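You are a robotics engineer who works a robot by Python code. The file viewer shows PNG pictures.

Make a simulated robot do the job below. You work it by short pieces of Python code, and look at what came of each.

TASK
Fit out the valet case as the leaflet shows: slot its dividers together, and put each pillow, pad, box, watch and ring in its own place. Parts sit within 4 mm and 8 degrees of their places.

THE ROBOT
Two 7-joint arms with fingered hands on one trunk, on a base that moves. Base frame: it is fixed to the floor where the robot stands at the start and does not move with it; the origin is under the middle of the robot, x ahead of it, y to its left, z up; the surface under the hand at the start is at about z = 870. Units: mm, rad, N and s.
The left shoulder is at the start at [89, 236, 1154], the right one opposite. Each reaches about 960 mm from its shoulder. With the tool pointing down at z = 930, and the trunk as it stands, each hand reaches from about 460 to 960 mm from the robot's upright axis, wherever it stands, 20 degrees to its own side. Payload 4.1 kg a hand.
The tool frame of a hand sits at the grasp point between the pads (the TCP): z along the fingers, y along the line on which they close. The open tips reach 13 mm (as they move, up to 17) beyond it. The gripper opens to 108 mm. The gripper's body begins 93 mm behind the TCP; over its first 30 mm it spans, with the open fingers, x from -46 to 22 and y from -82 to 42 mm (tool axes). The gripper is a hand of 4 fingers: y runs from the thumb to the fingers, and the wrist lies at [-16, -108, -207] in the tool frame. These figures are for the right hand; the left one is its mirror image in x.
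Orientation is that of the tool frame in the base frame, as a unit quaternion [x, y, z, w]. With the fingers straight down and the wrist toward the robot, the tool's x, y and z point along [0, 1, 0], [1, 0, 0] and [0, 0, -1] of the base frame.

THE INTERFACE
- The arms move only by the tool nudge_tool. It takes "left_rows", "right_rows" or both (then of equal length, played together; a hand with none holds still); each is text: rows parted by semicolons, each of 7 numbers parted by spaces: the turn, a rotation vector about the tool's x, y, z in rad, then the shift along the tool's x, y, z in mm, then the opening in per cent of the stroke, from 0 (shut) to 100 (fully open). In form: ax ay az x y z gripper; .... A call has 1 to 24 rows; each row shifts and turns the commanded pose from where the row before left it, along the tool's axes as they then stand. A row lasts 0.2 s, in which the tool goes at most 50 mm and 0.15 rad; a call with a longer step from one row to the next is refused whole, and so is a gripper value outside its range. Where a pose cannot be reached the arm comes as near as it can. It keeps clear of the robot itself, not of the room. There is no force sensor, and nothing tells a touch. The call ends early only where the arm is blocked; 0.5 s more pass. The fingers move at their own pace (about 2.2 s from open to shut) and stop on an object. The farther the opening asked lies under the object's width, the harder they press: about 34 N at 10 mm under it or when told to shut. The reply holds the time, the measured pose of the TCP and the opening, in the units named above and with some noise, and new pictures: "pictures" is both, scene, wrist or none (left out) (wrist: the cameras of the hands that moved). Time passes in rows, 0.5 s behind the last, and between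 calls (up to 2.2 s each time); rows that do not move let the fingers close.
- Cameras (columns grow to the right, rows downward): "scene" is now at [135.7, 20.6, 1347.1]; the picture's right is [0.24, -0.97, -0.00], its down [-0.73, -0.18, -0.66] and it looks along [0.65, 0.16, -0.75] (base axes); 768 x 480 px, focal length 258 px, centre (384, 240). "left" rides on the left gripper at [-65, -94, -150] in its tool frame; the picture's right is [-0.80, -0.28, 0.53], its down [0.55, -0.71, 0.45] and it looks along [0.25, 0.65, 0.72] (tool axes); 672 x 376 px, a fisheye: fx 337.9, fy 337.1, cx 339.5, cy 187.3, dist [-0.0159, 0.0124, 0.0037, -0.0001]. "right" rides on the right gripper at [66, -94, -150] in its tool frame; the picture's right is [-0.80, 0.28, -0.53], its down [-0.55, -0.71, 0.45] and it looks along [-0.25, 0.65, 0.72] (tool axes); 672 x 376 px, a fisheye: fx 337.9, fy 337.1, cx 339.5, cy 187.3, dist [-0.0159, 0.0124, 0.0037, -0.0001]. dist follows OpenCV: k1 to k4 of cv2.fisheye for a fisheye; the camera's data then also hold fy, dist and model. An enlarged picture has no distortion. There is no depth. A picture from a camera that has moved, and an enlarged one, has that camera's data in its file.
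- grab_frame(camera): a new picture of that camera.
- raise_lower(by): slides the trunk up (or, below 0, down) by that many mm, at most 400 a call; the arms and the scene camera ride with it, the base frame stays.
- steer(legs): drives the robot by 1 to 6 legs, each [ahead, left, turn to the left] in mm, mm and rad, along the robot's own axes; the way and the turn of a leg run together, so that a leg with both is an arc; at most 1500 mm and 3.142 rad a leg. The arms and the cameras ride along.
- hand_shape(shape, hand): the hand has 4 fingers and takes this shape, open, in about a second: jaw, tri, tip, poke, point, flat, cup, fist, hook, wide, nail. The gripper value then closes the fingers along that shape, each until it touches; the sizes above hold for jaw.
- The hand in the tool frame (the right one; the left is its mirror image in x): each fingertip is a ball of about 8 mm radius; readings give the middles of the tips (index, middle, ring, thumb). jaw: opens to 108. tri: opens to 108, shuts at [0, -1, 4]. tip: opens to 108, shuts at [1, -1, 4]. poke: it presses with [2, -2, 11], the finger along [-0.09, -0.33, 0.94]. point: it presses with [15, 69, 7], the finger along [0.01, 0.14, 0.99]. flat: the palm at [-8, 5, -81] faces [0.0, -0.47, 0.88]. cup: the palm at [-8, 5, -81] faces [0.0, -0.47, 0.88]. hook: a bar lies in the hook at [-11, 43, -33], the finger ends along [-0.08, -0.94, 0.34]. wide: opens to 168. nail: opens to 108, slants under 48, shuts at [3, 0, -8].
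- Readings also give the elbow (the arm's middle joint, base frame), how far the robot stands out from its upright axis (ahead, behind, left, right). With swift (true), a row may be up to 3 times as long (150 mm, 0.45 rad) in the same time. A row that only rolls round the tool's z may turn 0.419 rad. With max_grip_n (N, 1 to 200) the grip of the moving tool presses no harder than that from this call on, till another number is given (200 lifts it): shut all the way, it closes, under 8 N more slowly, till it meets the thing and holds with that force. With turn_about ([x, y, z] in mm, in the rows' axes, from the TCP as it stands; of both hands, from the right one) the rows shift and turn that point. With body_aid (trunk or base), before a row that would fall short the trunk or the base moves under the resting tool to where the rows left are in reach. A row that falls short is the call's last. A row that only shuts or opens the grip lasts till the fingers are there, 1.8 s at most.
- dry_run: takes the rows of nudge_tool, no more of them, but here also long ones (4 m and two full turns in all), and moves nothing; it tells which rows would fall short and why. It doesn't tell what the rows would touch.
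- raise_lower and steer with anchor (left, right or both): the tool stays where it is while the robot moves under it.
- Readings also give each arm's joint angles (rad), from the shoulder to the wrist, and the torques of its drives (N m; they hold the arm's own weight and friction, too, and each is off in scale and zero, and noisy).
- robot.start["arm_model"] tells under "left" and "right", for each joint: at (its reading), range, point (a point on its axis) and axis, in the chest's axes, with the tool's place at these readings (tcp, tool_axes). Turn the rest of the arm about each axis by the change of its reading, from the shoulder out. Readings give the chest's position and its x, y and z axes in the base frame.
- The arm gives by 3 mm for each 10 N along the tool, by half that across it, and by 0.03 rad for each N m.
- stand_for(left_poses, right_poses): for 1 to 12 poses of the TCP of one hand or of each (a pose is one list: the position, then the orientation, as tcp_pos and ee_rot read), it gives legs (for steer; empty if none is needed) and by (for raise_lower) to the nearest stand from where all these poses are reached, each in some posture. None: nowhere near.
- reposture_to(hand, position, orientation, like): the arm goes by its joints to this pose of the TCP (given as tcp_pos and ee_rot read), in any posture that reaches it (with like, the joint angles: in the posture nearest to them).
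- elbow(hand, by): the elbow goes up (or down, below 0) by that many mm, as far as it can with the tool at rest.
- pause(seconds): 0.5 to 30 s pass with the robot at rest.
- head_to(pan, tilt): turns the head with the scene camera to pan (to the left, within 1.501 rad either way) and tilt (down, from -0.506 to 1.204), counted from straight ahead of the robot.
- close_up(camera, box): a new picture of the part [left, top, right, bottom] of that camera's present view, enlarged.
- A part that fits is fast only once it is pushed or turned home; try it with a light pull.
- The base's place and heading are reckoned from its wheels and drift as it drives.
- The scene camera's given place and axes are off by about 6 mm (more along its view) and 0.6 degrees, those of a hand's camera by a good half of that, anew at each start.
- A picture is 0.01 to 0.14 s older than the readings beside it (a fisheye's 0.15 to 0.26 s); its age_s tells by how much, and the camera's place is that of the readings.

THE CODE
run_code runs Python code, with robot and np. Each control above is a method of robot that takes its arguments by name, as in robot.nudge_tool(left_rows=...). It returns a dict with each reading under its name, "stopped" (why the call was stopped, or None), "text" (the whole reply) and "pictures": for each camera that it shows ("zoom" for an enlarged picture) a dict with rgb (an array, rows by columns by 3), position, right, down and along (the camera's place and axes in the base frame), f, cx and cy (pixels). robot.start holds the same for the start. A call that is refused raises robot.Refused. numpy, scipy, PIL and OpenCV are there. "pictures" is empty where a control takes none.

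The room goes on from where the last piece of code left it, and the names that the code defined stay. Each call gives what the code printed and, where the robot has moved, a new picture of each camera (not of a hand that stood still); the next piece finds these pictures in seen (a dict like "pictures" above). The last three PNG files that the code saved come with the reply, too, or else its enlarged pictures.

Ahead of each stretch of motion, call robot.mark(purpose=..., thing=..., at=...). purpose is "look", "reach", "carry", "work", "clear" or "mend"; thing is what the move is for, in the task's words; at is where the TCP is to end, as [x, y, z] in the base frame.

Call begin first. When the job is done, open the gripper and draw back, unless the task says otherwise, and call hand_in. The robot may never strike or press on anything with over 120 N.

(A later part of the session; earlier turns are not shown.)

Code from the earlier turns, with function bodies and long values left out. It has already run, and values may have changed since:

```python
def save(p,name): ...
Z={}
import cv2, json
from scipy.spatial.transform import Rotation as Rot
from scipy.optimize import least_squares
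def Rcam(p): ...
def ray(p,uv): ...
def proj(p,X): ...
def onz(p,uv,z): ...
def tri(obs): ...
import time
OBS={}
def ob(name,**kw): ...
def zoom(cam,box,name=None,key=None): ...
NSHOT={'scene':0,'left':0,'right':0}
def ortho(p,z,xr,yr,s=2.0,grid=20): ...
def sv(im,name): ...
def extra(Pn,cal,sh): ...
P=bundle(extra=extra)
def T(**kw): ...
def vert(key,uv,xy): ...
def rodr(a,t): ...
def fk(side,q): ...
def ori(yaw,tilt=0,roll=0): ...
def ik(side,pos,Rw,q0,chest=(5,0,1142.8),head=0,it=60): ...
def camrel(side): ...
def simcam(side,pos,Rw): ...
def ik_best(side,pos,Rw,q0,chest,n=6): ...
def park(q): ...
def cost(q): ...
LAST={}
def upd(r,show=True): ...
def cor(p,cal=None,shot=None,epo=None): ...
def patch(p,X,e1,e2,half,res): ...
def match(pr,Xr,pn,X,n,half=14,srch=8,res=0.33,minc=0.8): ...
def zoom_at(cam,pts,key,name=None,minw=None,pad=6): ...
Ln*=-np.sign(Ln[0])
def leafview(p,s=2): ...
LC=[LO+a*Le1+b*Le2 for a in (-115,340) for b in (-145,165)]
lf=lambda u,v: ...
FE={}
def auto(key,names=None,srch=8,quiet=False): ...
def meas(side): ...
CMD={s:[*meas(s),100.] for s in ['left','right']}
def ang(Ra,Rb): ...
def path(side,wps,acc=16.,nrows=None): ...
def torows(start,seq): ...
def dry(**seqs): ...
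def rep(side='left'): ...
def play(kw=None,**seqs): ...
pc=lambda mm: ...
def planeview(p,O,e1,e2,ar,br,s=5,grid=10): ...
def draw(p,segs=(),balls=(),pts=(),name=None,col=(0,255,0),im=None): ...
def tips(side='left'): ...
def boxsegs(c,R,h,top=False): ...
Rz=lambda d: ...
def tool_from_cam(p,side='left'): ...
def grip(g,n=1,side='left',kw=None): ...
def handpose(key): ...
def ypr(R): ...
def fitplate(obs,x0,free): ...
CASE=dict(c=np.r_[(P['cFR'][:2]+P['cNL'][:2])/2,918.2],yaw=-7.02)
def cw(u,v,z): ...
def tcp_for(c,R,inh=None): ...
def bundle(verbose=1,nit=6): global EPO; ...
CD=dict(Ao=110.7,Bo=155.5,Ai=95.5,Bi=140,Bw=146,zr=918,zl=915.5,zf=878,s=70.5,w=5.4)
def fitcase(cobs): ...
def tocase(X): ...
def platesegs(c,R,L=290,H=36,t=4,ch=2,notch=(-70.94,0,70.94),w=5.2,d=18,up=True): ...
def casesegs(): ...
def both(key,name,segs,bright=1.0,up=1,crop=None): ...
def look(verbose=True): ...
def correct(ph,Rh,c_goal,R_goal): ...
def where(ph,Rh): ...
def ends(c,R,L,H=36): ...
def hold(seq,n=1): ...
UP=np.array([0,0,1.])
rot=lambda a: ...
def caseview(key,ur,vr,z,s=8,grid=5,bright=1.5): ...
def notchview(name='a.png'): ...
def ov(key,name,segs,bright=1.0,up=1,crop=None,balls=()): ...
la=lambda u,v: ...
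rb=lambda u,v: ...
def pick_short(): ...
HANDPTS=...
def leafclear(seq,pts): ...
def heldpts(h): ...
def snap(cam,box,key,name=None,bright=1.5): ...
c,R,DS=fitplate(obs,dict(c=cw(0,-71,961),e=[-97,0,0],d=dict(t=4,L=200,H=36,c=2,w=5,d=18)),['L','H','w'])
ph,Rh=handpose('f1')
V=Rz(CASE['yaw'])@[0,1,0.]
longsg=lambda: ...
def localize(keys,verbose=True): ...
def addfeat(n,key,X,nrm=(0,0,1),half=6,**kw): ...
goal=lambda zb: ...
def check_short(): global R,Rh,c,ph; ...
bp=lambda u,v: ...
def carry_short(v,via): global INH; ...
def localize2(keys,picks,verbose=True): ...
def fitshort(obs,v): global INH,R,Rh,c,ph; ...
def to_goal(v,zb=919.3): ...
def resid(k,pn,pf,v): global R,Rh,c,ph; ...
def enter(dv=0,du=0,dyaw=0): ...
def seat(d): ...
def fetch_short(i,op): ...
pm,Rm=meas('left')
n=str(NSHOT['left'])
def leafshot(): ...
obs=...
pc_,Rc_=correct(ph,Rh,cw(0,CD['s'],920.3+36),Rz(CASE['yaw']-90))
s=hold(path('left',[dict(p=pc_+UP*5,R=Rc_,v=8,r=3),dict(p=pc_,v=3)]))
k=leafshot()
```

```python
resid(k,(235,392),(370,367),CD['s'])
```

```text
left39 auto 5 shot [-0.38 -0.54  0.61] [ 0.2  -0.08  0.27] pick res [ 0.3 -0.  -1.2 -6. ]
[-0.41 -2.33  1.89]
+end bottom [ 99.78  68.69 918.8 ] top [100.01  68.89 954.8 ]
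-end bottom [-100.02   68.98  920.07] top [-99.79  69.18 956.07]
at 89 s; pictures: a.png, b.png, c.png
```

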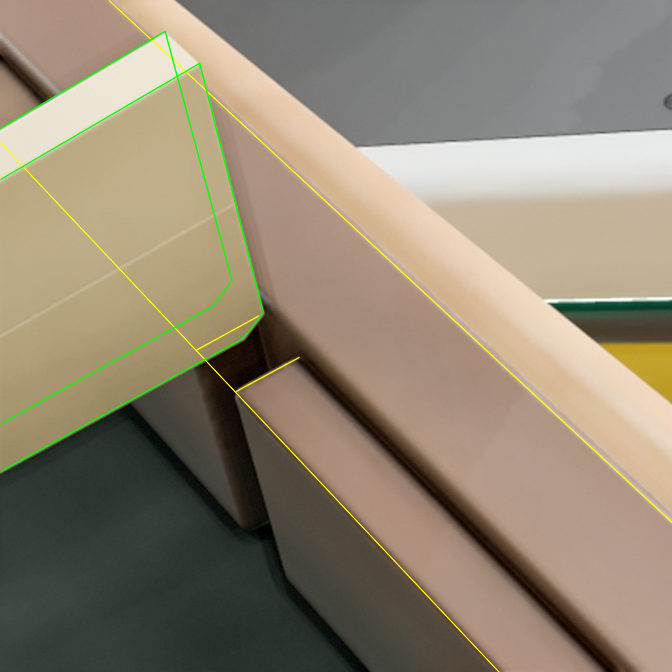

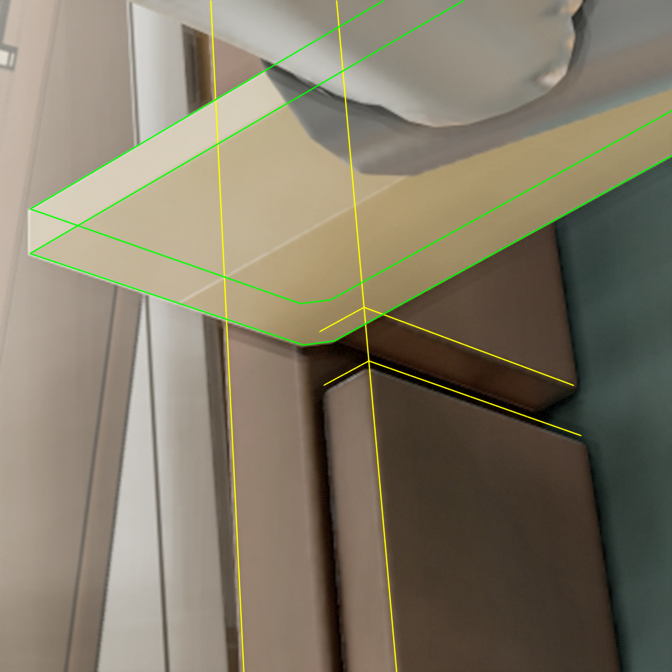

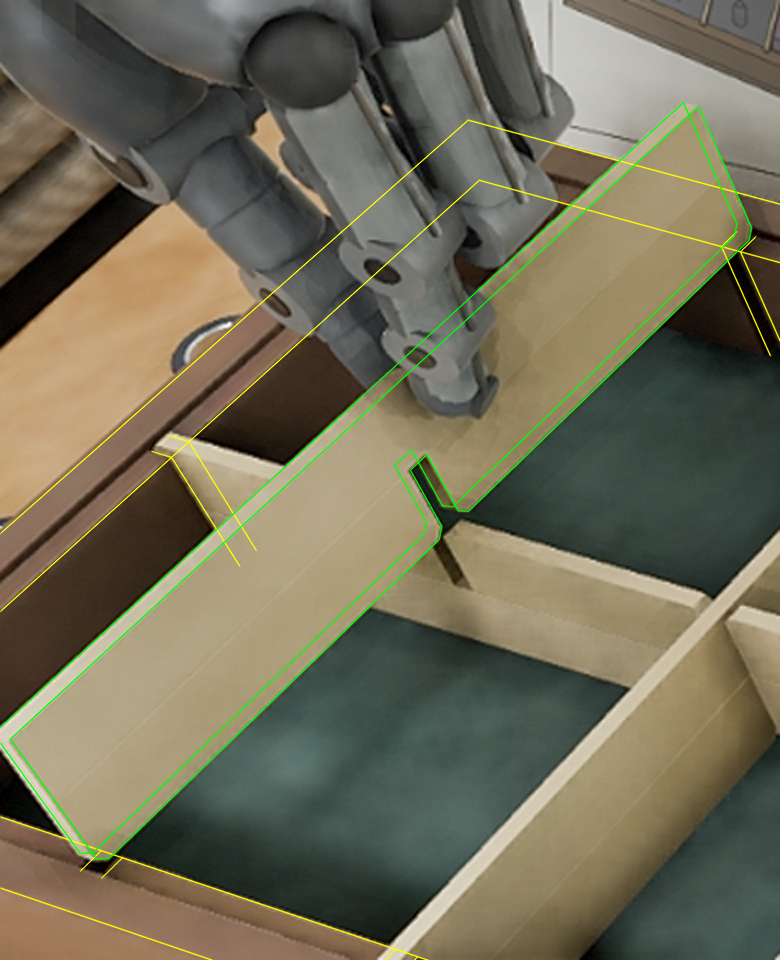

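```python
p0,R0,_=CMD['left']; R1=Rz(0.15)@R0
play(left=hold([(p0+V*1.0,R0,0),(p0+V*1.9-UP*0.4,R1,0)]))
k=leafshot(); snap('left',[495,150,565,220],'e1','a.png'); snap('left',[245,285,315,355],'e2','b.png');
```

```text
t 90.3 rows 3
left meas [602.1 408.1 954.2] -cmd [-1.19 -3.03  0.34] rot err deg [-0.18  0.12 -0.1 ] w 0.0 chest z 1261.5 elbow [319.9, 394.1, 1207.9]
lleaf40 matched 6
at 90 s; pictures: scene, a.png, b.png
```

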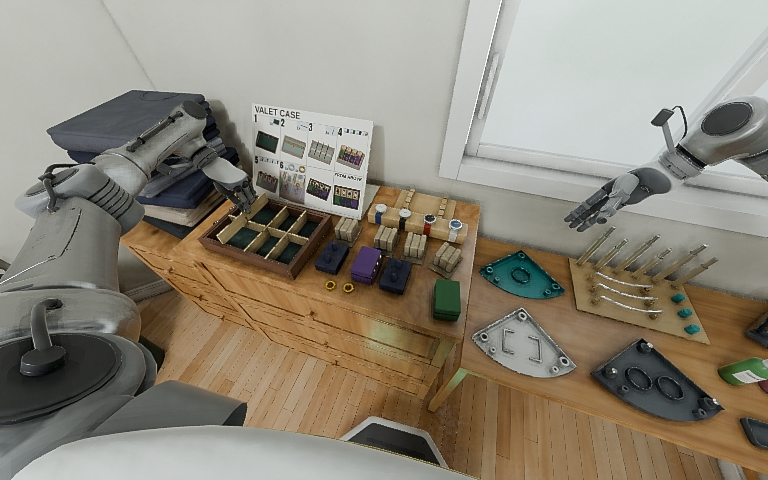

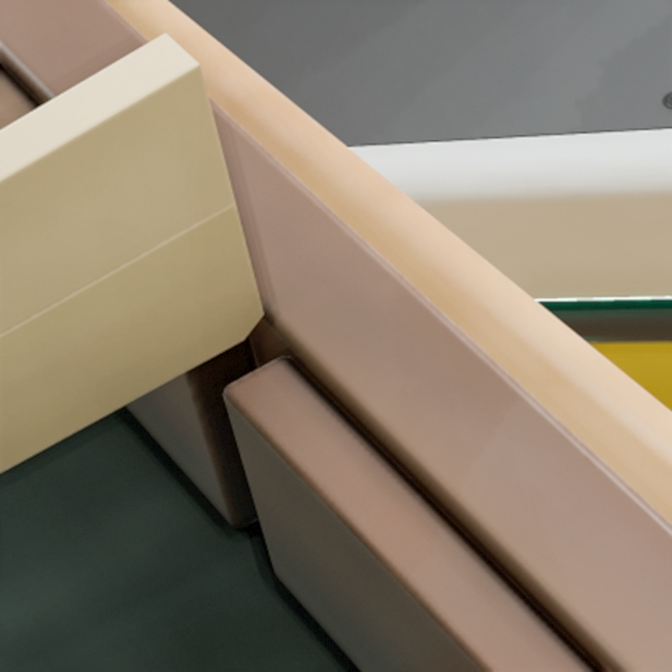

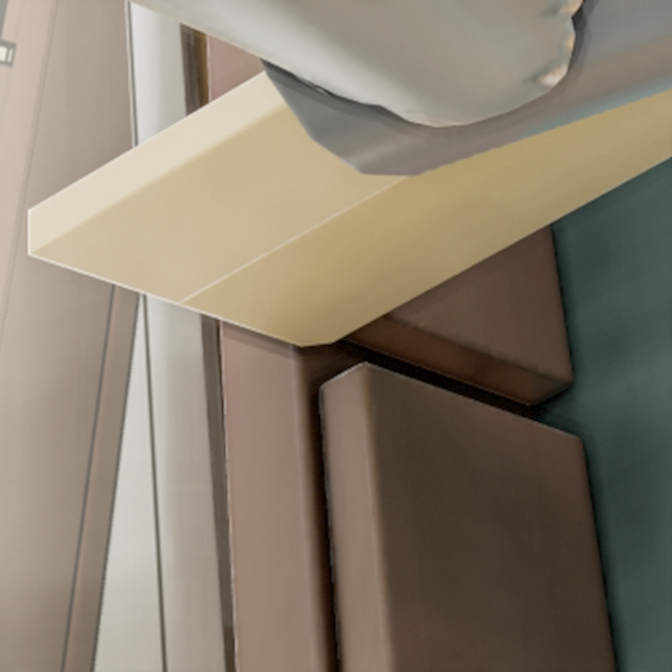

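```python
resid(k,(223,387),(365,361),CD['s'])
```

```text
left40 auto 6 shot [-1.21 -0.48  2.17] [ 0.16 -0.04  0.18] pick res [ 0.2 -0.  -1.6 -6.7]
[-1.11 -3.33  2.1 ]
+end bottom [ 99.26  69.53 918.75] top [ 99.43  69.77 954.75]
-end bottom [-100.53   69.7   919.69] top [-100.36   69.93  955.69]
at 90 s; pictures: a.png, b.png, c.png
```

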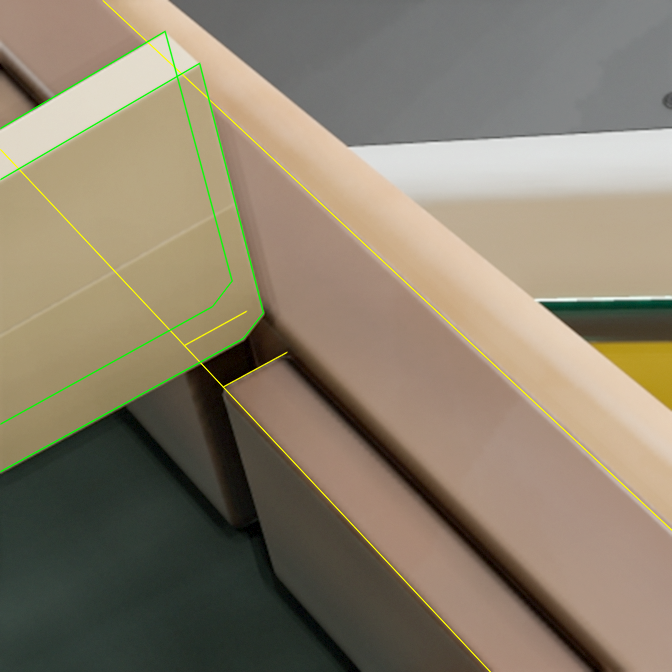

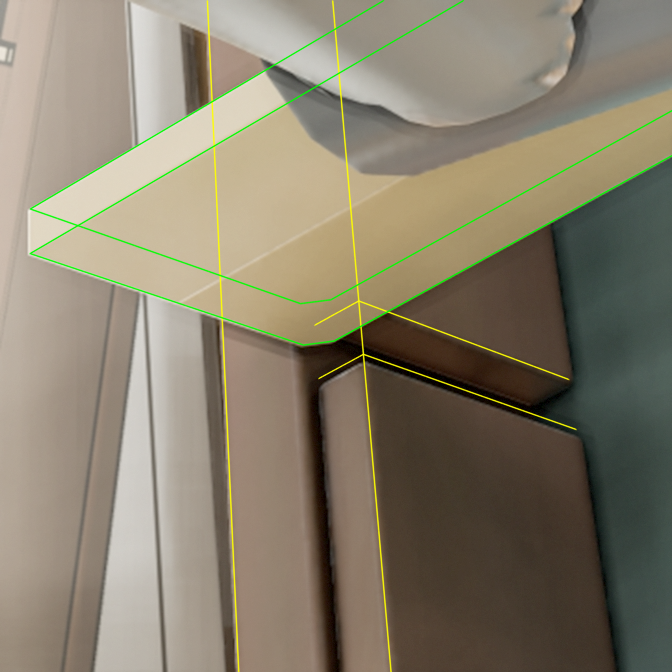

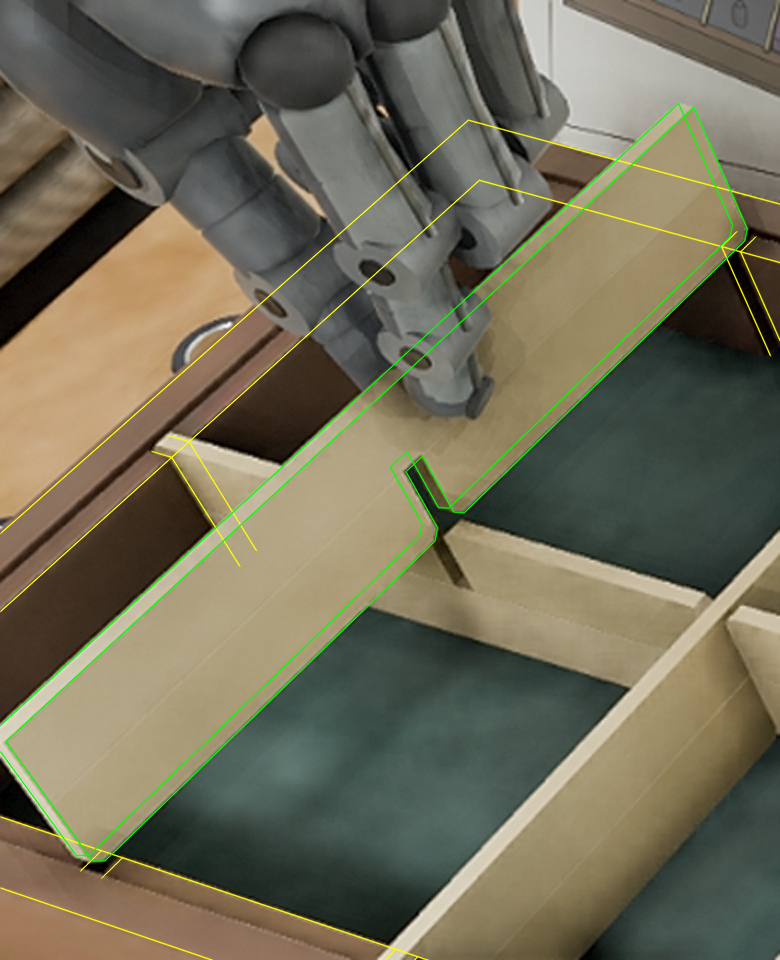

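```python
enter(0.45,0.1,0.2)
```

```text
t 91.8 rows 5
left meas [601.8 409.6 947.2] -cmd [-1.64 -1.97  1.34] rot err deg [-0.18  0.12 -0.3 ] w 0.0 chest z 1261.5 elbow [324.1, 388.7, 1204.4]
at 92 s; pictures: scene, left, a.png, b.png
```

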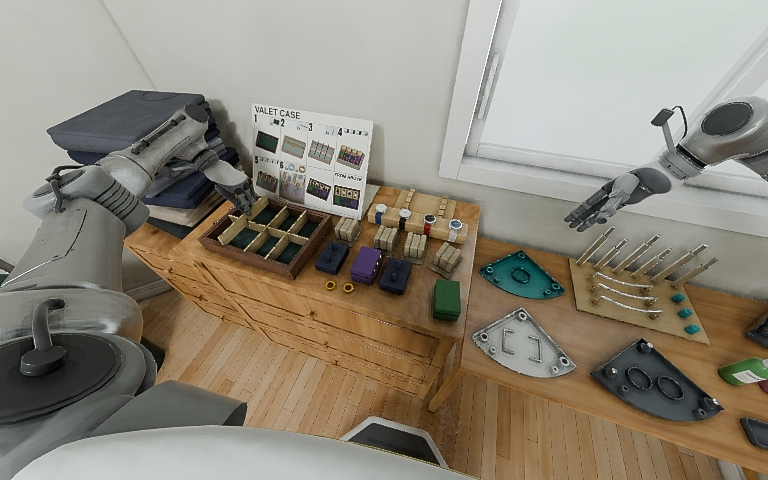

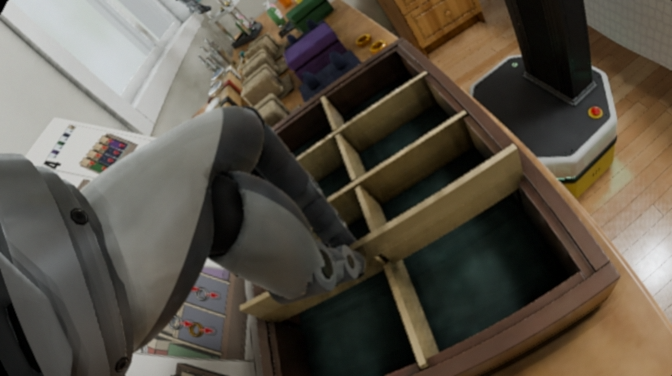

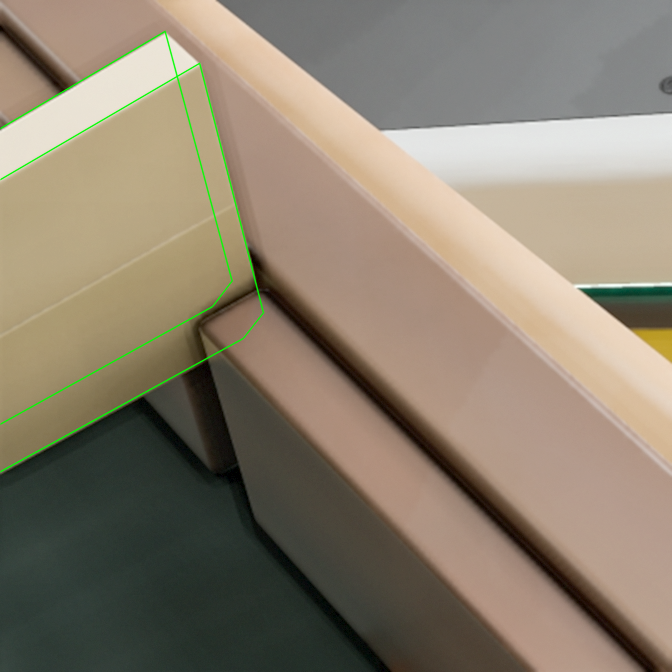

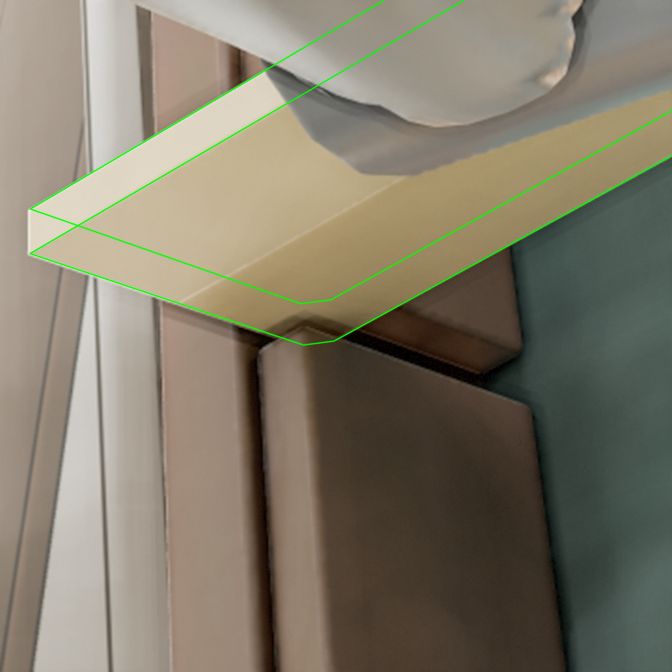

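```python
p0,R0,_=CMD['left']
play(left=hold(path('left',[dict(p=p0-UP*15-V*0.2,v=4.5,r=0),dict(p=p0-UP*28.3-V*0.2,v=6)])))
zoom('left',[495,130,575,220],None,'e1'); zoom('left',[235,275,315,355],None,'e2'); ph,Rh=handpose('e1')
c,R=where(ph,Rh); sg=platesegs(c,R,L=199.8,up=False,w=5); sv(np.hstack([ov('e1',None,sg,1.5),ov('e2',None,sg,1.5)])[::2,::2],'a.png')
snap('scene',[195,180,340,285],'f4','b.png');
```

```text
t 93.7 rows 7
left meas [601.1 409.6 918.9] -cmd [-2.32 -1.77  1.34] rot err deg [-0.18  0.12 -0.3 ] w 0.0 chest z 1261.5 elbow [331.6, 379.8, 1187.5]
at 94 s; pictures: scene, left, a.png, b.png
```

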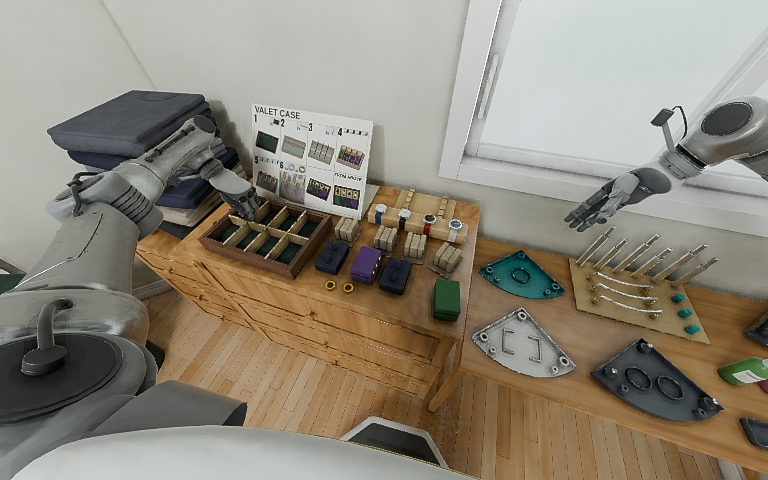

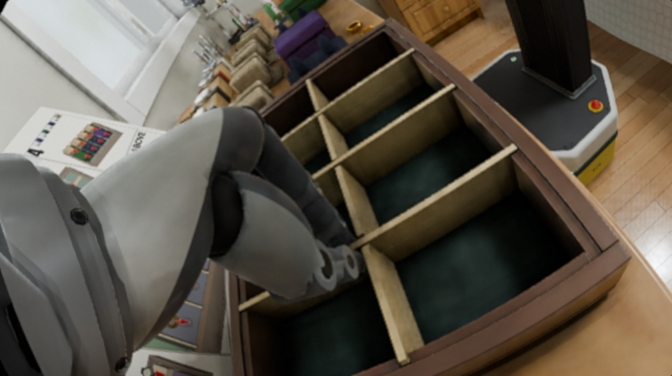

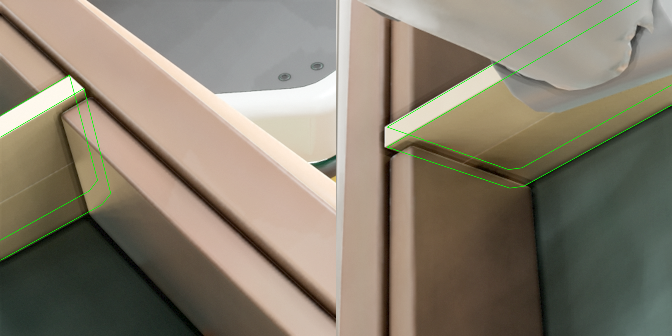

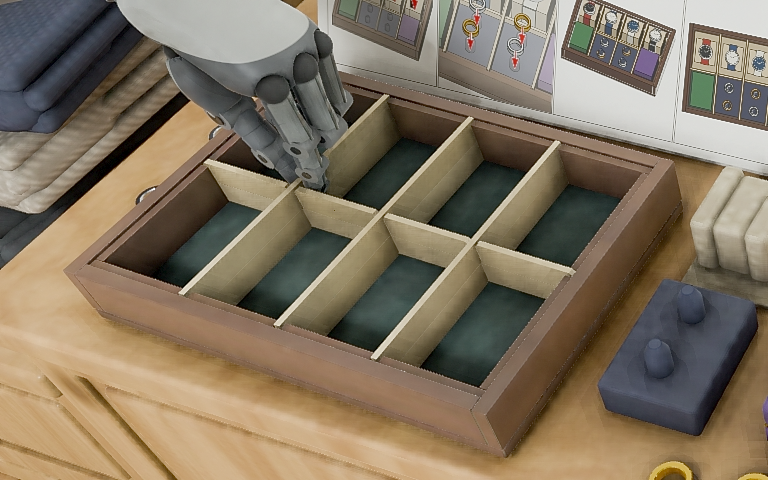

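```python
from scipy.ndimage import map_coordinates, gaussian_filter
ZT=869.6
def rayhit(o,X,c,R,h):
    a=(o-c)@R; b=(X-c)@R; d=b-a
    with np.errstate(divide='ignore',invalid='ignore'):
        t1=(-h-a)/d; t2=(h-a)/d
    lo=np.minimum(t1,t2).max(1); hi=np.maximum(t1,t2).min(1); return (lo<hi)&(lo<1-1e-3)&(hi>0)
def silh(o,c,R,h,r,ax=None):
    """silhouette edges of a rounded box seen from o: list of (axis, sign_i, sign_j)"""
    a=(o-c)@R; out=[]
    for k in range(3):
        i,j=[m for m in range(3) if m!=k]
        for si in(-1,1):
            for sj in(-1,1):
                if (si*a[i]>h[i])!=(sj*a[j]>h[j]): out.append((k,si,sj))
    return out
def edgepts(o,c,R,h,r,e,ts):
    k,si,sj=e; i,j=[m for m in range(3) if m!=k]; p=np.zeros((len(ts),3)); p[:,k]=ts*(h[k]-r); p[:,i]=si*(h[i]-r); p[:,j]=sj*(h[j]-r)
    X=c+p@R.T; n=np.cross(R[:,k],X[0]-o); n/=np.linalg.norm(n)
    if n@(si*R[:,i]+sj*R[:,j])<0: n=-n
    return X+r*n,n
def smooth(p):
    if 'sm' not in p: p['sm']=gaussian_filter(255*(p['rgb']/255.)**0.7,(0.8,0.8,0)).astype(np.float32)
    return p['sm']
def edgefit(keys,model,x0,sig,occ=(),masks={},rads=(4,2.5,1.5,1.0),step=2.5,extra=None,skip=None,minz=None):
    """model(x) -> list of (c,R,h,r); fits silhouettes in the pictures"""
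    x=np.array(x0,float); sig=np.array(sig,float); Q={k:cor({a:b for a,b in Z[k].items() if a not in('rgb','gray','sm')}) for k in keys}
    for rad in rads:
        M=[]; B=model(x)
        for k in keys:
            q=Q[k]; o=q['position']; im=smooth(Z[k]); H,W=im.shape[:2]
            for bi,(c,R,h,r) in enumerate(B):
                for e in silh(o,c,R,h,r):
                    if skip and skip(k,bi,e): continue
                    n_=max(int(2*(h[e[0]]-r)/step),1); ts=(np.arange(n_)+0.5)/n_*2-1; ts*=0.94
                    X,n=edgepts(o,c,R,h,r,e,ts); ok=np.ones(len(X),bool)
                    if minz is not None: ok&=X[:,2]>minz
                    for bj,(c2,R2,h2,r2) in enumerate(list(B)+list(occ)):
                        if bj!=bi: ok&=~rayhit(o,X,c2,R2,h2+0.7)
                    uv=proj(q,X); ok&=(uv[:,0]>8)&(uv[:,0]<W-8)&(uv[:,1]>8)&(uv[:,1]<H-8)&((X-o)@q['along']>10)
                    if k in masks and ok.any(): ok&=~masks[k](X)
                    if not ok.any(): continue
                    ts,X,uv=ts[ok],X[ok],uv[ok]; tn=proj(q,X+R[:,e[0]])-uv; tn/=np.linalg.norm(tn,axis=1)[:,None]; nn=np.c_[-tn[:,1],tn[:,0]]
                    sc=((proj(q,X+n)-uv)*nn).sum(1); nn*=np.sign(sc)[:,None]; sc=np.abs(sc)
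                    ds=np.linspace(-1,1,41)[None,:]*np.maximum(rad*sc,2.5)[:,None]; G=0
                    for ta in(-1.5,0,1.5):
                        S=uv[:,None,:]+ds[:,:,None]*nn[:,None,:]+ta*tn[:,None,:]-0.5
                        G=G+np.stack([map_coordinates(im[:,:,ch],[S[...,1]+0.7*nn[:,1:2],S[...,0]+0.7*nn[:,0:1]],order=1,mode='nearest')-map_coordinates(im[:,:,ch],[S[...,1]-0.7*nn[:,1:2],S[...,0]-0.7*nn[:,0:1]],order=1,mode='nearest') for ch in range(3)],-1)/3
                    G=np.linalg.norm(G,axis=-1); j=(G*np.exp(-0.5*np.linspace(-1,1,41)**2/0.8**2)).argmax(1); ar=np.arange(len(j)); good=(G[ar,j]>6)&(j>0)&(j<40)
                    if good.any(): M.append((k,bi,e,ts[good],(uv+ds[ar,j][:,None]*nn)[good],nn[good],np.sqrt(0.3**2+(0.6/sc[good])**2)*sc[good]))
        def res(x):
            B=model(x); r_=[(x-x0)/sig]
            for k,bi,e,ts,tg,nn,s_ in M:
                X,_=edgepts(Q[k]['position'],*B[bi],e,ts); r_.append(((proj(Q[k],X)-tg)*nn).sum(1)/s_*0.5)
            if extra: r_.append(extra(x))
            return np.concatenate(r_)
        s=least_squares(res,x,loss='cauchy',f_scale=0.7,x_scale=sig,max_nfev=12); x=s.x
    sd=np.sqrt(np.diag(np.linalg.inv(s.jac.T@s.jac)))
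    return x,sd,float(np.mean(np.abs(s.fun[len(x):])<0.7)),len(s.fun)
def silsegs(key,B):
    o=cor(Z[key])['position']; return [tuple(edgepts(o,c,R,h,r,e,np.array([-1,1.]))[0]) for c,R,h,r in B for e in silh(o,c,R,h,r)]
def boxes(kind,c,R,d):
    f=lambda z,v=0:c+R@np.array([0,v,z])
    if kind in('pad','box'): return [(f(d['H']/2),R,np.array([d['L'],d['W'],d['H']])/2,d['r'])]
    hb=(d['H']-d['T'])/2; v=(d['Wb']-d['wb'])/2
    return [(f(d['T']/2),R,np.array([d['L'],d['W'],d['T']])/2,1.2)]+[(f(d['T']+hb,s*v),R,np.array([d['Lb']/2,d['wb']/2,hb]),d['r']) for s in(-1,1)]+[(f(d['T']+hb-d['dh']/2),R,np.array([d['Lc']/2,d['Wb']/2-d['wb'],hb-d['dh']/2]),d['r'])]
DIM=dict(pad=dict(L=89.5,W=63.5,H=26,r=3),box=dict(L=87,W=61,H=48,r=3),pil=dict(L=89.5,W=63.5,T=4,H=51,Lb=62,Wb=55,wb=15,Lc=58,dh=3,r=4))
PT=dict(pad1=['pad',542,122.5,-4.7],pad2=['pad',525.5,-64,-5.5],purple=['box',533,18,-4.5],green=['box',470,-222,8],pil1=['pil',646,113,-4.5],pil2=['pil',637,-8,-4.5],pil3=['pil',628,-98,-1],pil4=['pil',612,-196,-16])
def pboxes(n): k,x,y,a=PT[n]; return boxes(k,np.array([x,y,ZT]),Rz(a),DIM[k])
n=str(NSHOT['left']); zoom_at('scene',LC,'sleaf'+n); auto('sleaf'+n); localize(['sleaf'+n]); zoom('right',[40,80,200,160],None,'rw'+n); auto('rw'+n); localize(['rw'+n])
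zoom('scene',[310,205,410,300],None,'sA'); zoom('scene',[375,220,475,330],None,'sB'); zoom('right',[130,155,225,345],None,'rB'); zoom('right',[25,135,150,290],None,'rA')
for k,nm in [('sB','a.png'),('rB','b.png'),('rparts','c.png')]: ov(k,nm,sum([silsegs(k,pboxes(n)) for n in PT],[]),1.3)
```

```text
sleaf42 matched 55
scene42 n 55 shot [-0.12 -0.02  0.06] [0.   0.01 0.01] px med/max 0.04 3.6
rw42 matched 4
right42 n 4 shot [0.31 0.15 0.15] [ 0.03 -0.06  0.02] px med/max 0.21 0.5
at 94 s; pictures: a.png, b.png, c.png
```

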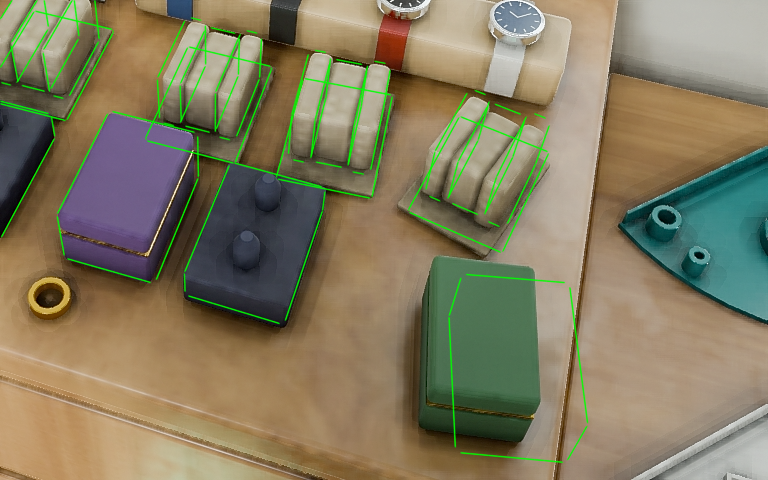

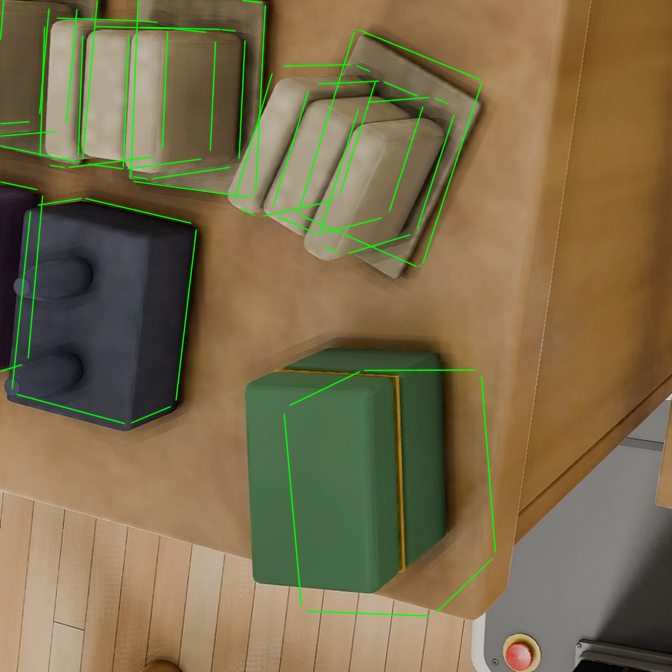

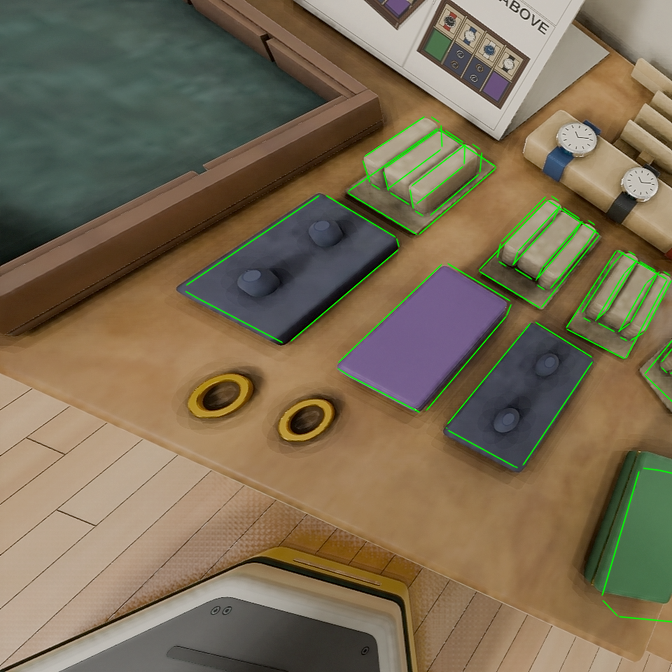

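```python
PT['green']=['box',481,-200,8]; PT['pil4']=['pil',607,-194,-19]
KS=['p1','p2','r2','rparts','rparts2','rwatch','l3','lg2','rg2','sA','sB','rA','rB','l1','r1']
casebox=lambda:(cw(0,0,(CD['zr']+ZT)/2),Rz(CASE['yaw']),np.array([CD['Ao'],CD['Bo'],(CD['zr']-ZT)/2]),1)
def fitpart(n,free=(),rads=(4,2.5,1.5,1.0),keys=KS):
    kind=PT[n][0]; d=DIM[kind]; x0=np.r_[PT[n][1:],ZT,[d[f] for f in free]]
    model=lambda x:boxes(kind,np.array([x[0],x[1],x[3]]),Rz(x[2]),{**d,**dict(zip(free,x[4:]))})
    occ=sum([pboxes(m) for m in PT if m!=n],[])+[casebox()]
    x,sd,inl,N=edgefit(keys,model,x0,np.r_[5,5,5,1,[1.5]*len(free)],occ,rads=rads,step=4,skip=lambda k,bi,e:bi==3 and e[0]!=1)
    PT[n][1:]=list(x[:3]); print(n,x[:4],dict(zip(free,x[4:].round(2).tolist())),'inl %.2f'%inl,N); return dict(zip(free,x[4:]))
t0=time.time()
for n in PT: fitpart(n,rads=(6,4,2.5))
acc={}
for n in PT:
    kind=PT[n][0]; fr=['L','W','H','r'] if kind!='pil' else ['L','W','T','H','Lb','Wb','wb','Lc','dh','r']
    acc.setdefault(kind,[]).append(fitpart(n,fr,rads=(2.5,1.5,1.0)))
for kind,l in acc.items(): DIM[kind].update({f:float(np.median([a[f] for a in l])) for f in l[0]})
print(DIM,time.time()-t0)
for k,nm in [('sB','a.png'),('rB','b.png'),('lg2','c.png')]: ov(k,nm,sum([silsegs(k,pboxes(n)) for n in PT],[]),1.3)
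```

```text
pad1 [540.39 123.47  -5.06 872.39] {} inl 0.50 695
pad2 [522.98 -64.45  -5.21 872.35] {} inl 0.49 831
purple [531.72  17.42  -4.82 870.12] {} inl 0.73 807
green [ 476.95 -199.79    4.61  870.03] {} inl 0.59 386
pil1 [645.98 114.59  -4.49 868.78] {} inl 0.49 1115
pil2 [636.6  -10.62  -5.26 868.44] {} inl 0.54 1023
pil3 [628.38 -98.84  -1.94 869.16] {} inl 0.48 903
pil4 [ 607.15 -193.34  -24.15  869.97] {} inl 0.45 534
pad1 [540.75 123.55  -4.91 869.29] {'L': 90.89, 'W': 64.83, 'H': 28.1, 'r': 2.89} inl 1.00 714
pad2 [523.39 -64.32  -5.   869.11] {'L': 90.91, 'W': 64.97, 'H': 28.62, 'r': 3.22} inl 0.99 853
purple [531.58  17.07  -5.02 869.1 ] {'L': 85.9, 'W': 61.45, 'H': 50.15, 'r': 3.26} inl 0.95 793
green [ 476.78 -200.37    5.04  867.47] {'L': 87.08, 'W': 61.94, 'H': 52.22, 'r': 8.16} inl 0.71 337
pil1 [645.52 114.6   -4.82 870.93] {'L': 90.24, 'W': 64.15, 'T': 3.47, 'H': 49.08, 'Lb': 59.22, 'Wb': 54.09, 'wb': 15.39, 'Lc': 53.86, 'dh': 2.21, 'r': 5.54} inl 0.96 1035
pil2 [636.38 -10.34  -5.3  872.08] {'L': 90.45, 'W': 64.59, 'T': 2.25, 'H': 48.22, 'Lb': 59.21, 'Wb': 53.88, 'wb': 15.55, 'Lc': 54.12, 'dh': 2.57, 'r': 5.75} inl 0.97 967
pil3 [628.7  -98.9   -2.   872.24] {'L': 90.51, 'W': 64.29, 'T': 2.41, 'H': 48.32, 'Lb': 59.2, 'Wb': 53.58, 'wb': 14.85, 'Lc': 60.24, 'dh': 5.7, 'r': 5.42} inl 0.93 978
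pil4 [ 607.64 -192.8   -23.48  872.  ] {'L': 90.79, 'W': 64.9, 'T': 2.38, 'H': 48.73, 'Lb': 58.76, 'Wb': 53.49, 'wb': 14.98, 'Lc': 61.45, 'dh': 9.2, 'r': 5.16} inl 0.92 603
{'pad': {'L': 90.90034491632424, 'W': 64.90025029608506, 'H': 28.358808693411326, 'r': 3.055796238730732}, 'box': {'L': 86.48974781781418, 'W': 61.69287035177386, 'H': 51.18550732769635, 'r': 5.707790411752324}, 'pil': {'L': 90.47992612622764, 'W': 64.43721314514713, 'T': 2.3962941381809264, 'H': 48.527043318158775, 'Lb': 59.20353722348409, 'Wb': 53.728438680401, 'wb': 15.186360765245862, 'Lc': 57.176433055882434, 'dh': 4.137433222283022, 'r': 5.483456064356041}} 71.05834007263184
at 94 s; pictures: a.png, b.png, c.png
```

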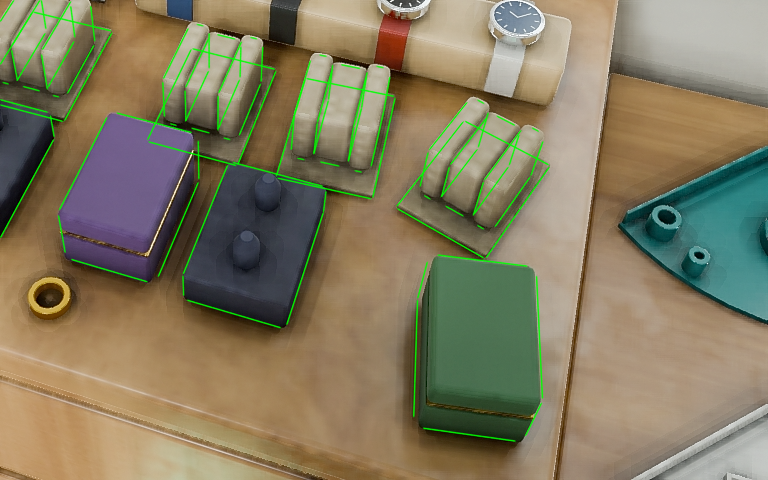

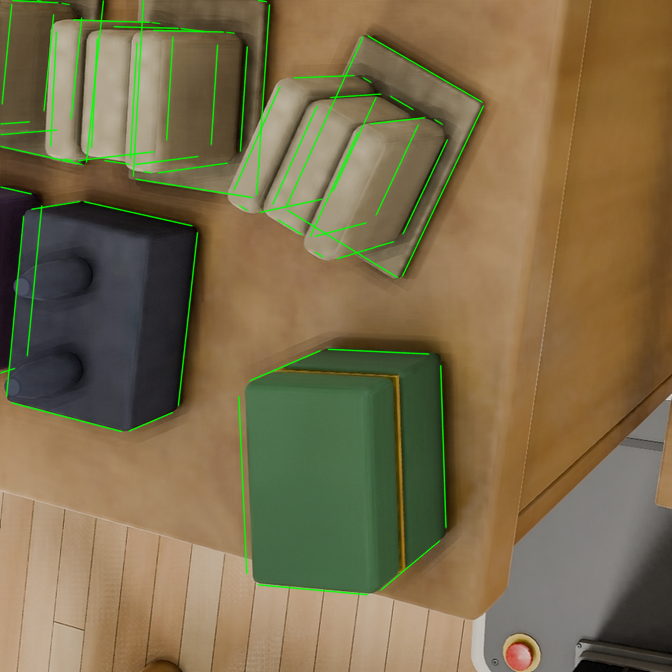

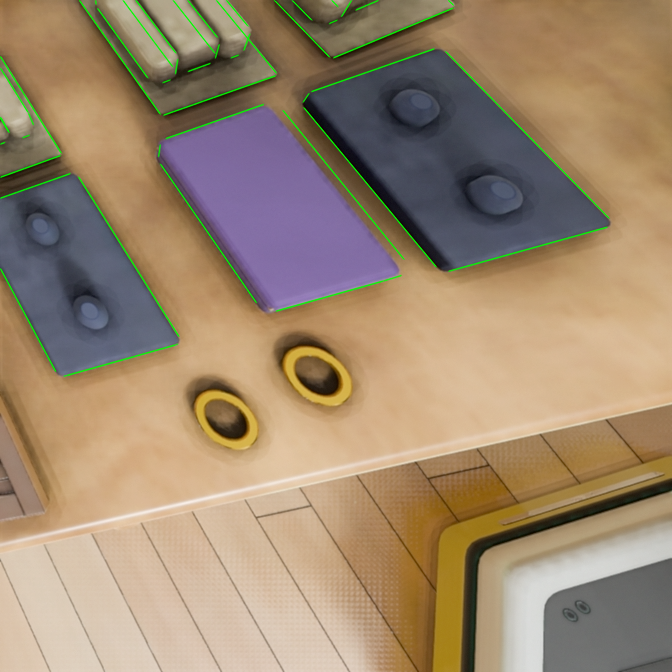

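```python
ZT=869.2
DIM['box'].update(L=85,W=58,H=50,r=3); PT['purple'][2]+=1.5; PT['green'][2]-=1.5
for n in('purple','green'): d_=fitpart(n,['L','W','H','r'],rads=(3,2,1.5,1.0))
DIM['box'].update({k:float(v) for k,v in d_.items()})
DIM['pil'].update(L=90.8,W=64.8,T=5,H=51.2,Lb=59.2,Wb=53.8,wb=15.2,Lc=55,dh=3,r=5.4); DIM['pad'].update(L=90.9,W=64.9,H=28.3,r=3)
im=[ov(k,None,sum([silsegs(k,pboxes(n)) for n in('purple','green')],[]),1.3,up,cr) for k,up,cr in[('lg2',2,(130,80,430,330)),('sB',2.5,(40,95,220,295)),('sB',2.5,(400,245,560,445))]]
sv(np.hstack(im),'a.png')
zoom('right',[130,155,215,250],'b.png','rpil'); ov('lrack','c.png',[],1.5,1);
```

```text
purple [531.75  18.94  -4.89 869.05] {'L': 86.1, 'W': 57.87, 'H': 50.37, 'r': 3.74} inl 0.97 827
green [ 477.05 -201.24    5.04  869.47] {'L': 85.77, 'W': 57.71, 'H': 49.97, 'r': 3.59} inl 0.98 386
at 94 s; pictures: a.png, b.png, c.png
```

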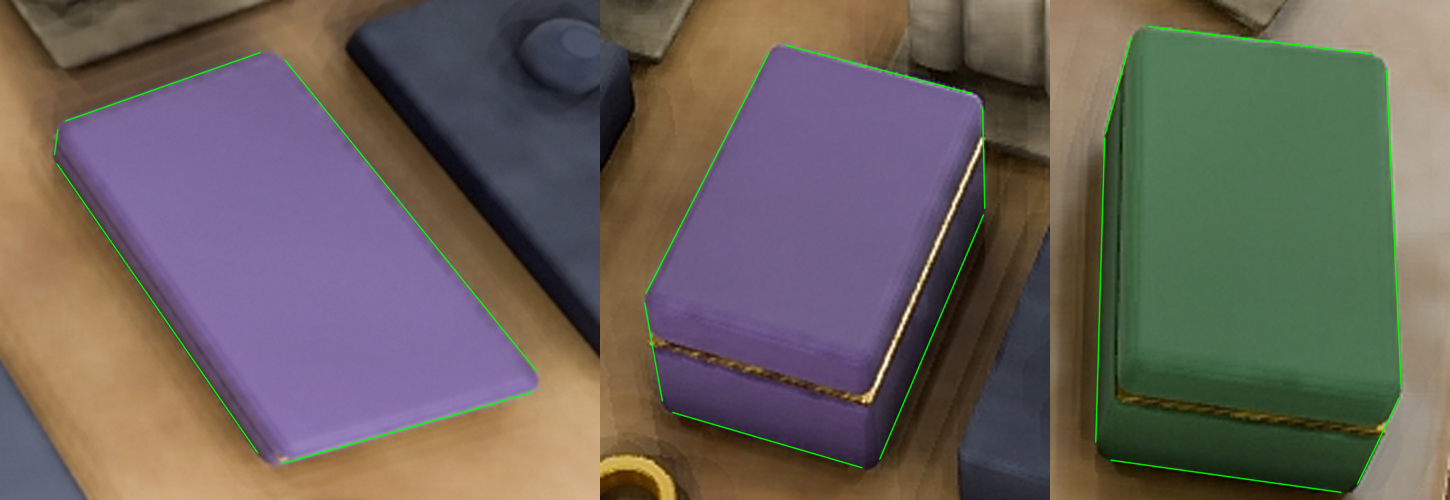

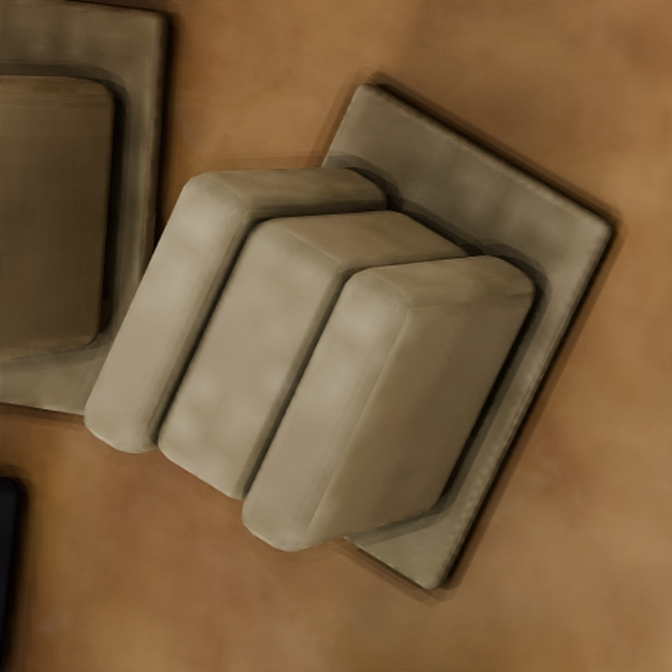

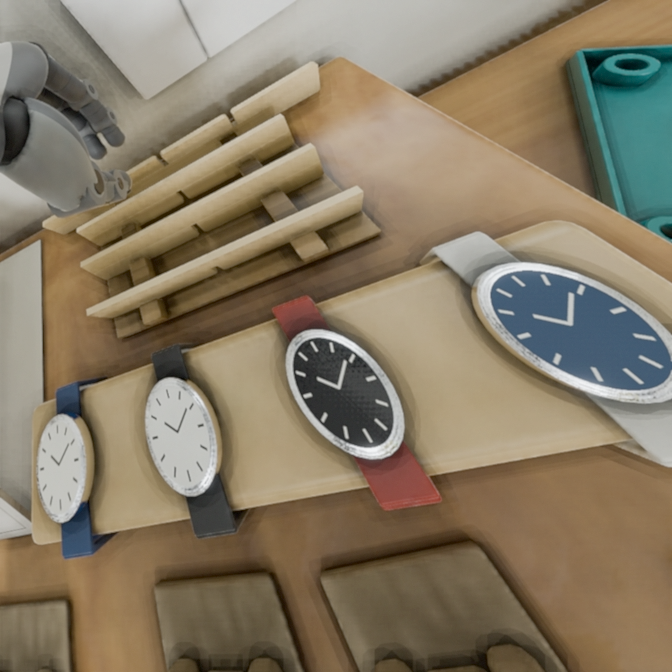

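```python
import re
def sync(side='left'):
    """read the robot's own commanded pose from dry runs (nothing moves)"""
    def tipsat(d):
        t=robot.dry_run(**{side+'_rows':'0 0 0 %f %f %f %f'%(*d,CMD[side][2])})['text']; m=re.search(side+r' fingertips at the last pose[^\[]*(\[\[.*?\]\])',t); return np.array(json.loads(m.group(1)))
    a=tipsat((0,0,0)); ex=(tipsat((1000,0,0))-a).mean(0)/1000; ey=(tipsat((0,1000,0))-a).mean(0)/1000
    u_,s_,vt_=np.linalg.svd(np.array([ex,ey,np.cross(ex,ey)]).T); R=u_@vt_; p=(a-np.array(LAST[side+'_fingertips'])@R.T).mean(0)
    print('sync',p,'was',CMD[side][0],'rot',np.degrees(Rot.from_matrix(R@CMD[side][1].T).as_rotvec())); CMD[side][0]=p; CMD[side][1]=R
robot.mark(purpose='clear',thing='short divider',at=(CMD['left'][0]+UP*100).tolist())
grip(pc(16),1)
r=upd(robot.raise_lower(by=100))
robot.mark(purpose='reach',thing='pillow',at=[645,114,916])
r=upd(robot.hand_shape(shape='tri',hand='left')); CMD['left'][2]=100.; print(r['left_fingertips'],r['left_grip_width'])
sync()
snap('scene',[210,205,345,300],'f4','a.png');
```

```text
t 95.4 rows 1
left meas [602.2 409.8 917.9] -cmd [-1.22 -1.57  0.34] rot err deg [-0.18  0.12 -0.3 ] w 18.3 chest z 1261.5 elbow [330.7, 380.1, 1188.8]
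t 97.5 stopped None L [603.4, 409.1, 1018.1] [0.998, -0.052, -0.011, 0.046] w 18.1
t 98.4 stopped None L [602.2, 408.8, 1018.2] [0.998, -0.052, -0.011, 0.046] w 101.5
[[-9.2, 61.0, 4.2], [10.2, 57.5, 5.7], [26.6, -7.1, -59.8], [6.9, -60.9, 2.0]] 101.5
sync [ 601.38  409.08 1018.58] was [603.42 411.37 917.56] rot [-0.04  0.06 -0.13]
at 98 s; pictures: scene, right, left, a.png
```

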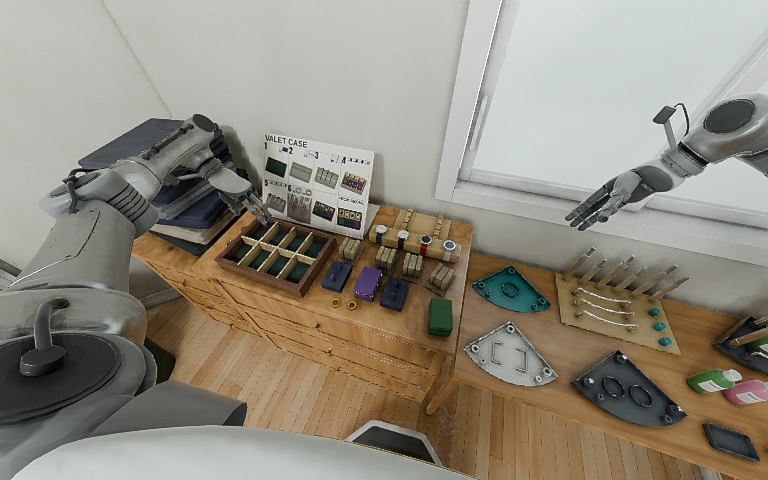

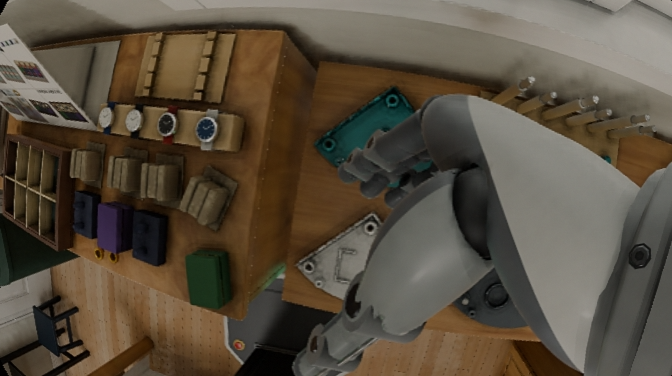

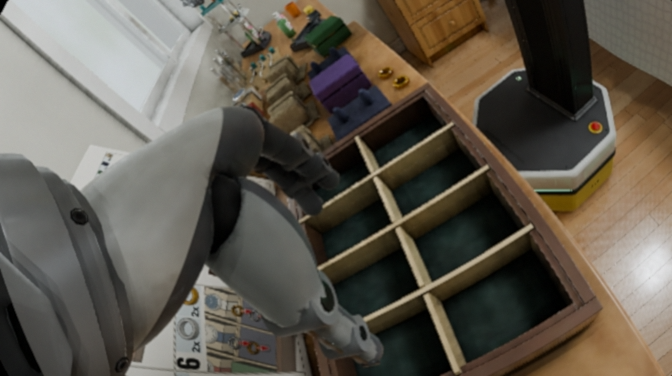

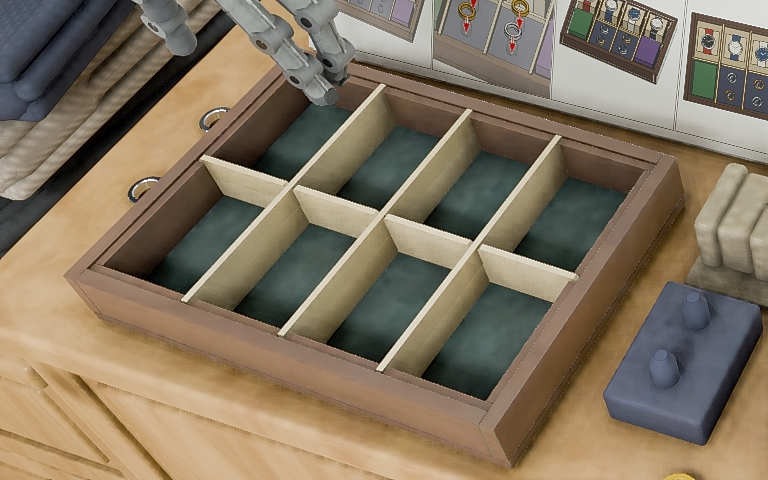

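```python
def grasp_pose(n,z,tilt=2,dx=0.8,dy=0.):
    k,x,y,a=PT[n]; R=ori(a,tilt); return np.array([x,y,z])-R[:,0]*dx-R[:,1]*dy,R
g,Rg=grasp_pose('pil1',916)
s=path('left',[dict(p=g+UP*75,R=Rg,g=pc(74),r=50),dict(p=g+UP*22,v=20)])
print(len(s),leafclear(s,HANDPTS+[0,25,0])); dry(left=s)
r=play(left=hold(s)); print(r['left_fingertips'])
ph,Rh=look()
bl=[(ph+Rh@np.array(LAST['left_fingertips'][i]),8) for i in (0,1,3)]
zoom('left',[270,150,470,376],None,'e1'); zoom('right',[40,110,130,200],None,'e2')
ov('e1','a.png',silsegs('e1',pboxes('pil1')),1.3,balls=bl); ov('e2','b.png',silsegs('e2',pboxes('pil1')),1.3,balls=bl);
```

```text
16 50.09186473766856
every row is in reach
left fingertips at the last pose, as now bent (base frame): [[706.0, 99.0, 936.0], [706.0, 119.0, 935.0], [639.0, 142.0, 997.0], [586.0, 126.0, 934.0]]
t 102.7 rows 17
left meas [645.3 114.9 937.7] -cmd [-0.16  1.09 -0.3 ] rot err deg [-0.07  0.22 -0.12] w 75.1 chest z 1359.0 elbow [269.6, 364.7, 1160.7]
[[-9.1, 44.5, 4.8], [9.5, 45.1, 4.0], [26.6, -7.1, -59.8], [5.0, -45.1, 2.7]]
left46 n 11 shot [ 0.69 -0.58 -1.05] [-0.01  0.07  0.09] px med/max 0.1 0.4
hand true [645.61 112.82 938.89] -cmd [ 0.16 -0.99  0.89] rot [-0.18  0.28 -0.  ]
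at 103 s; pictures: scene, left, a.png, b.png
```

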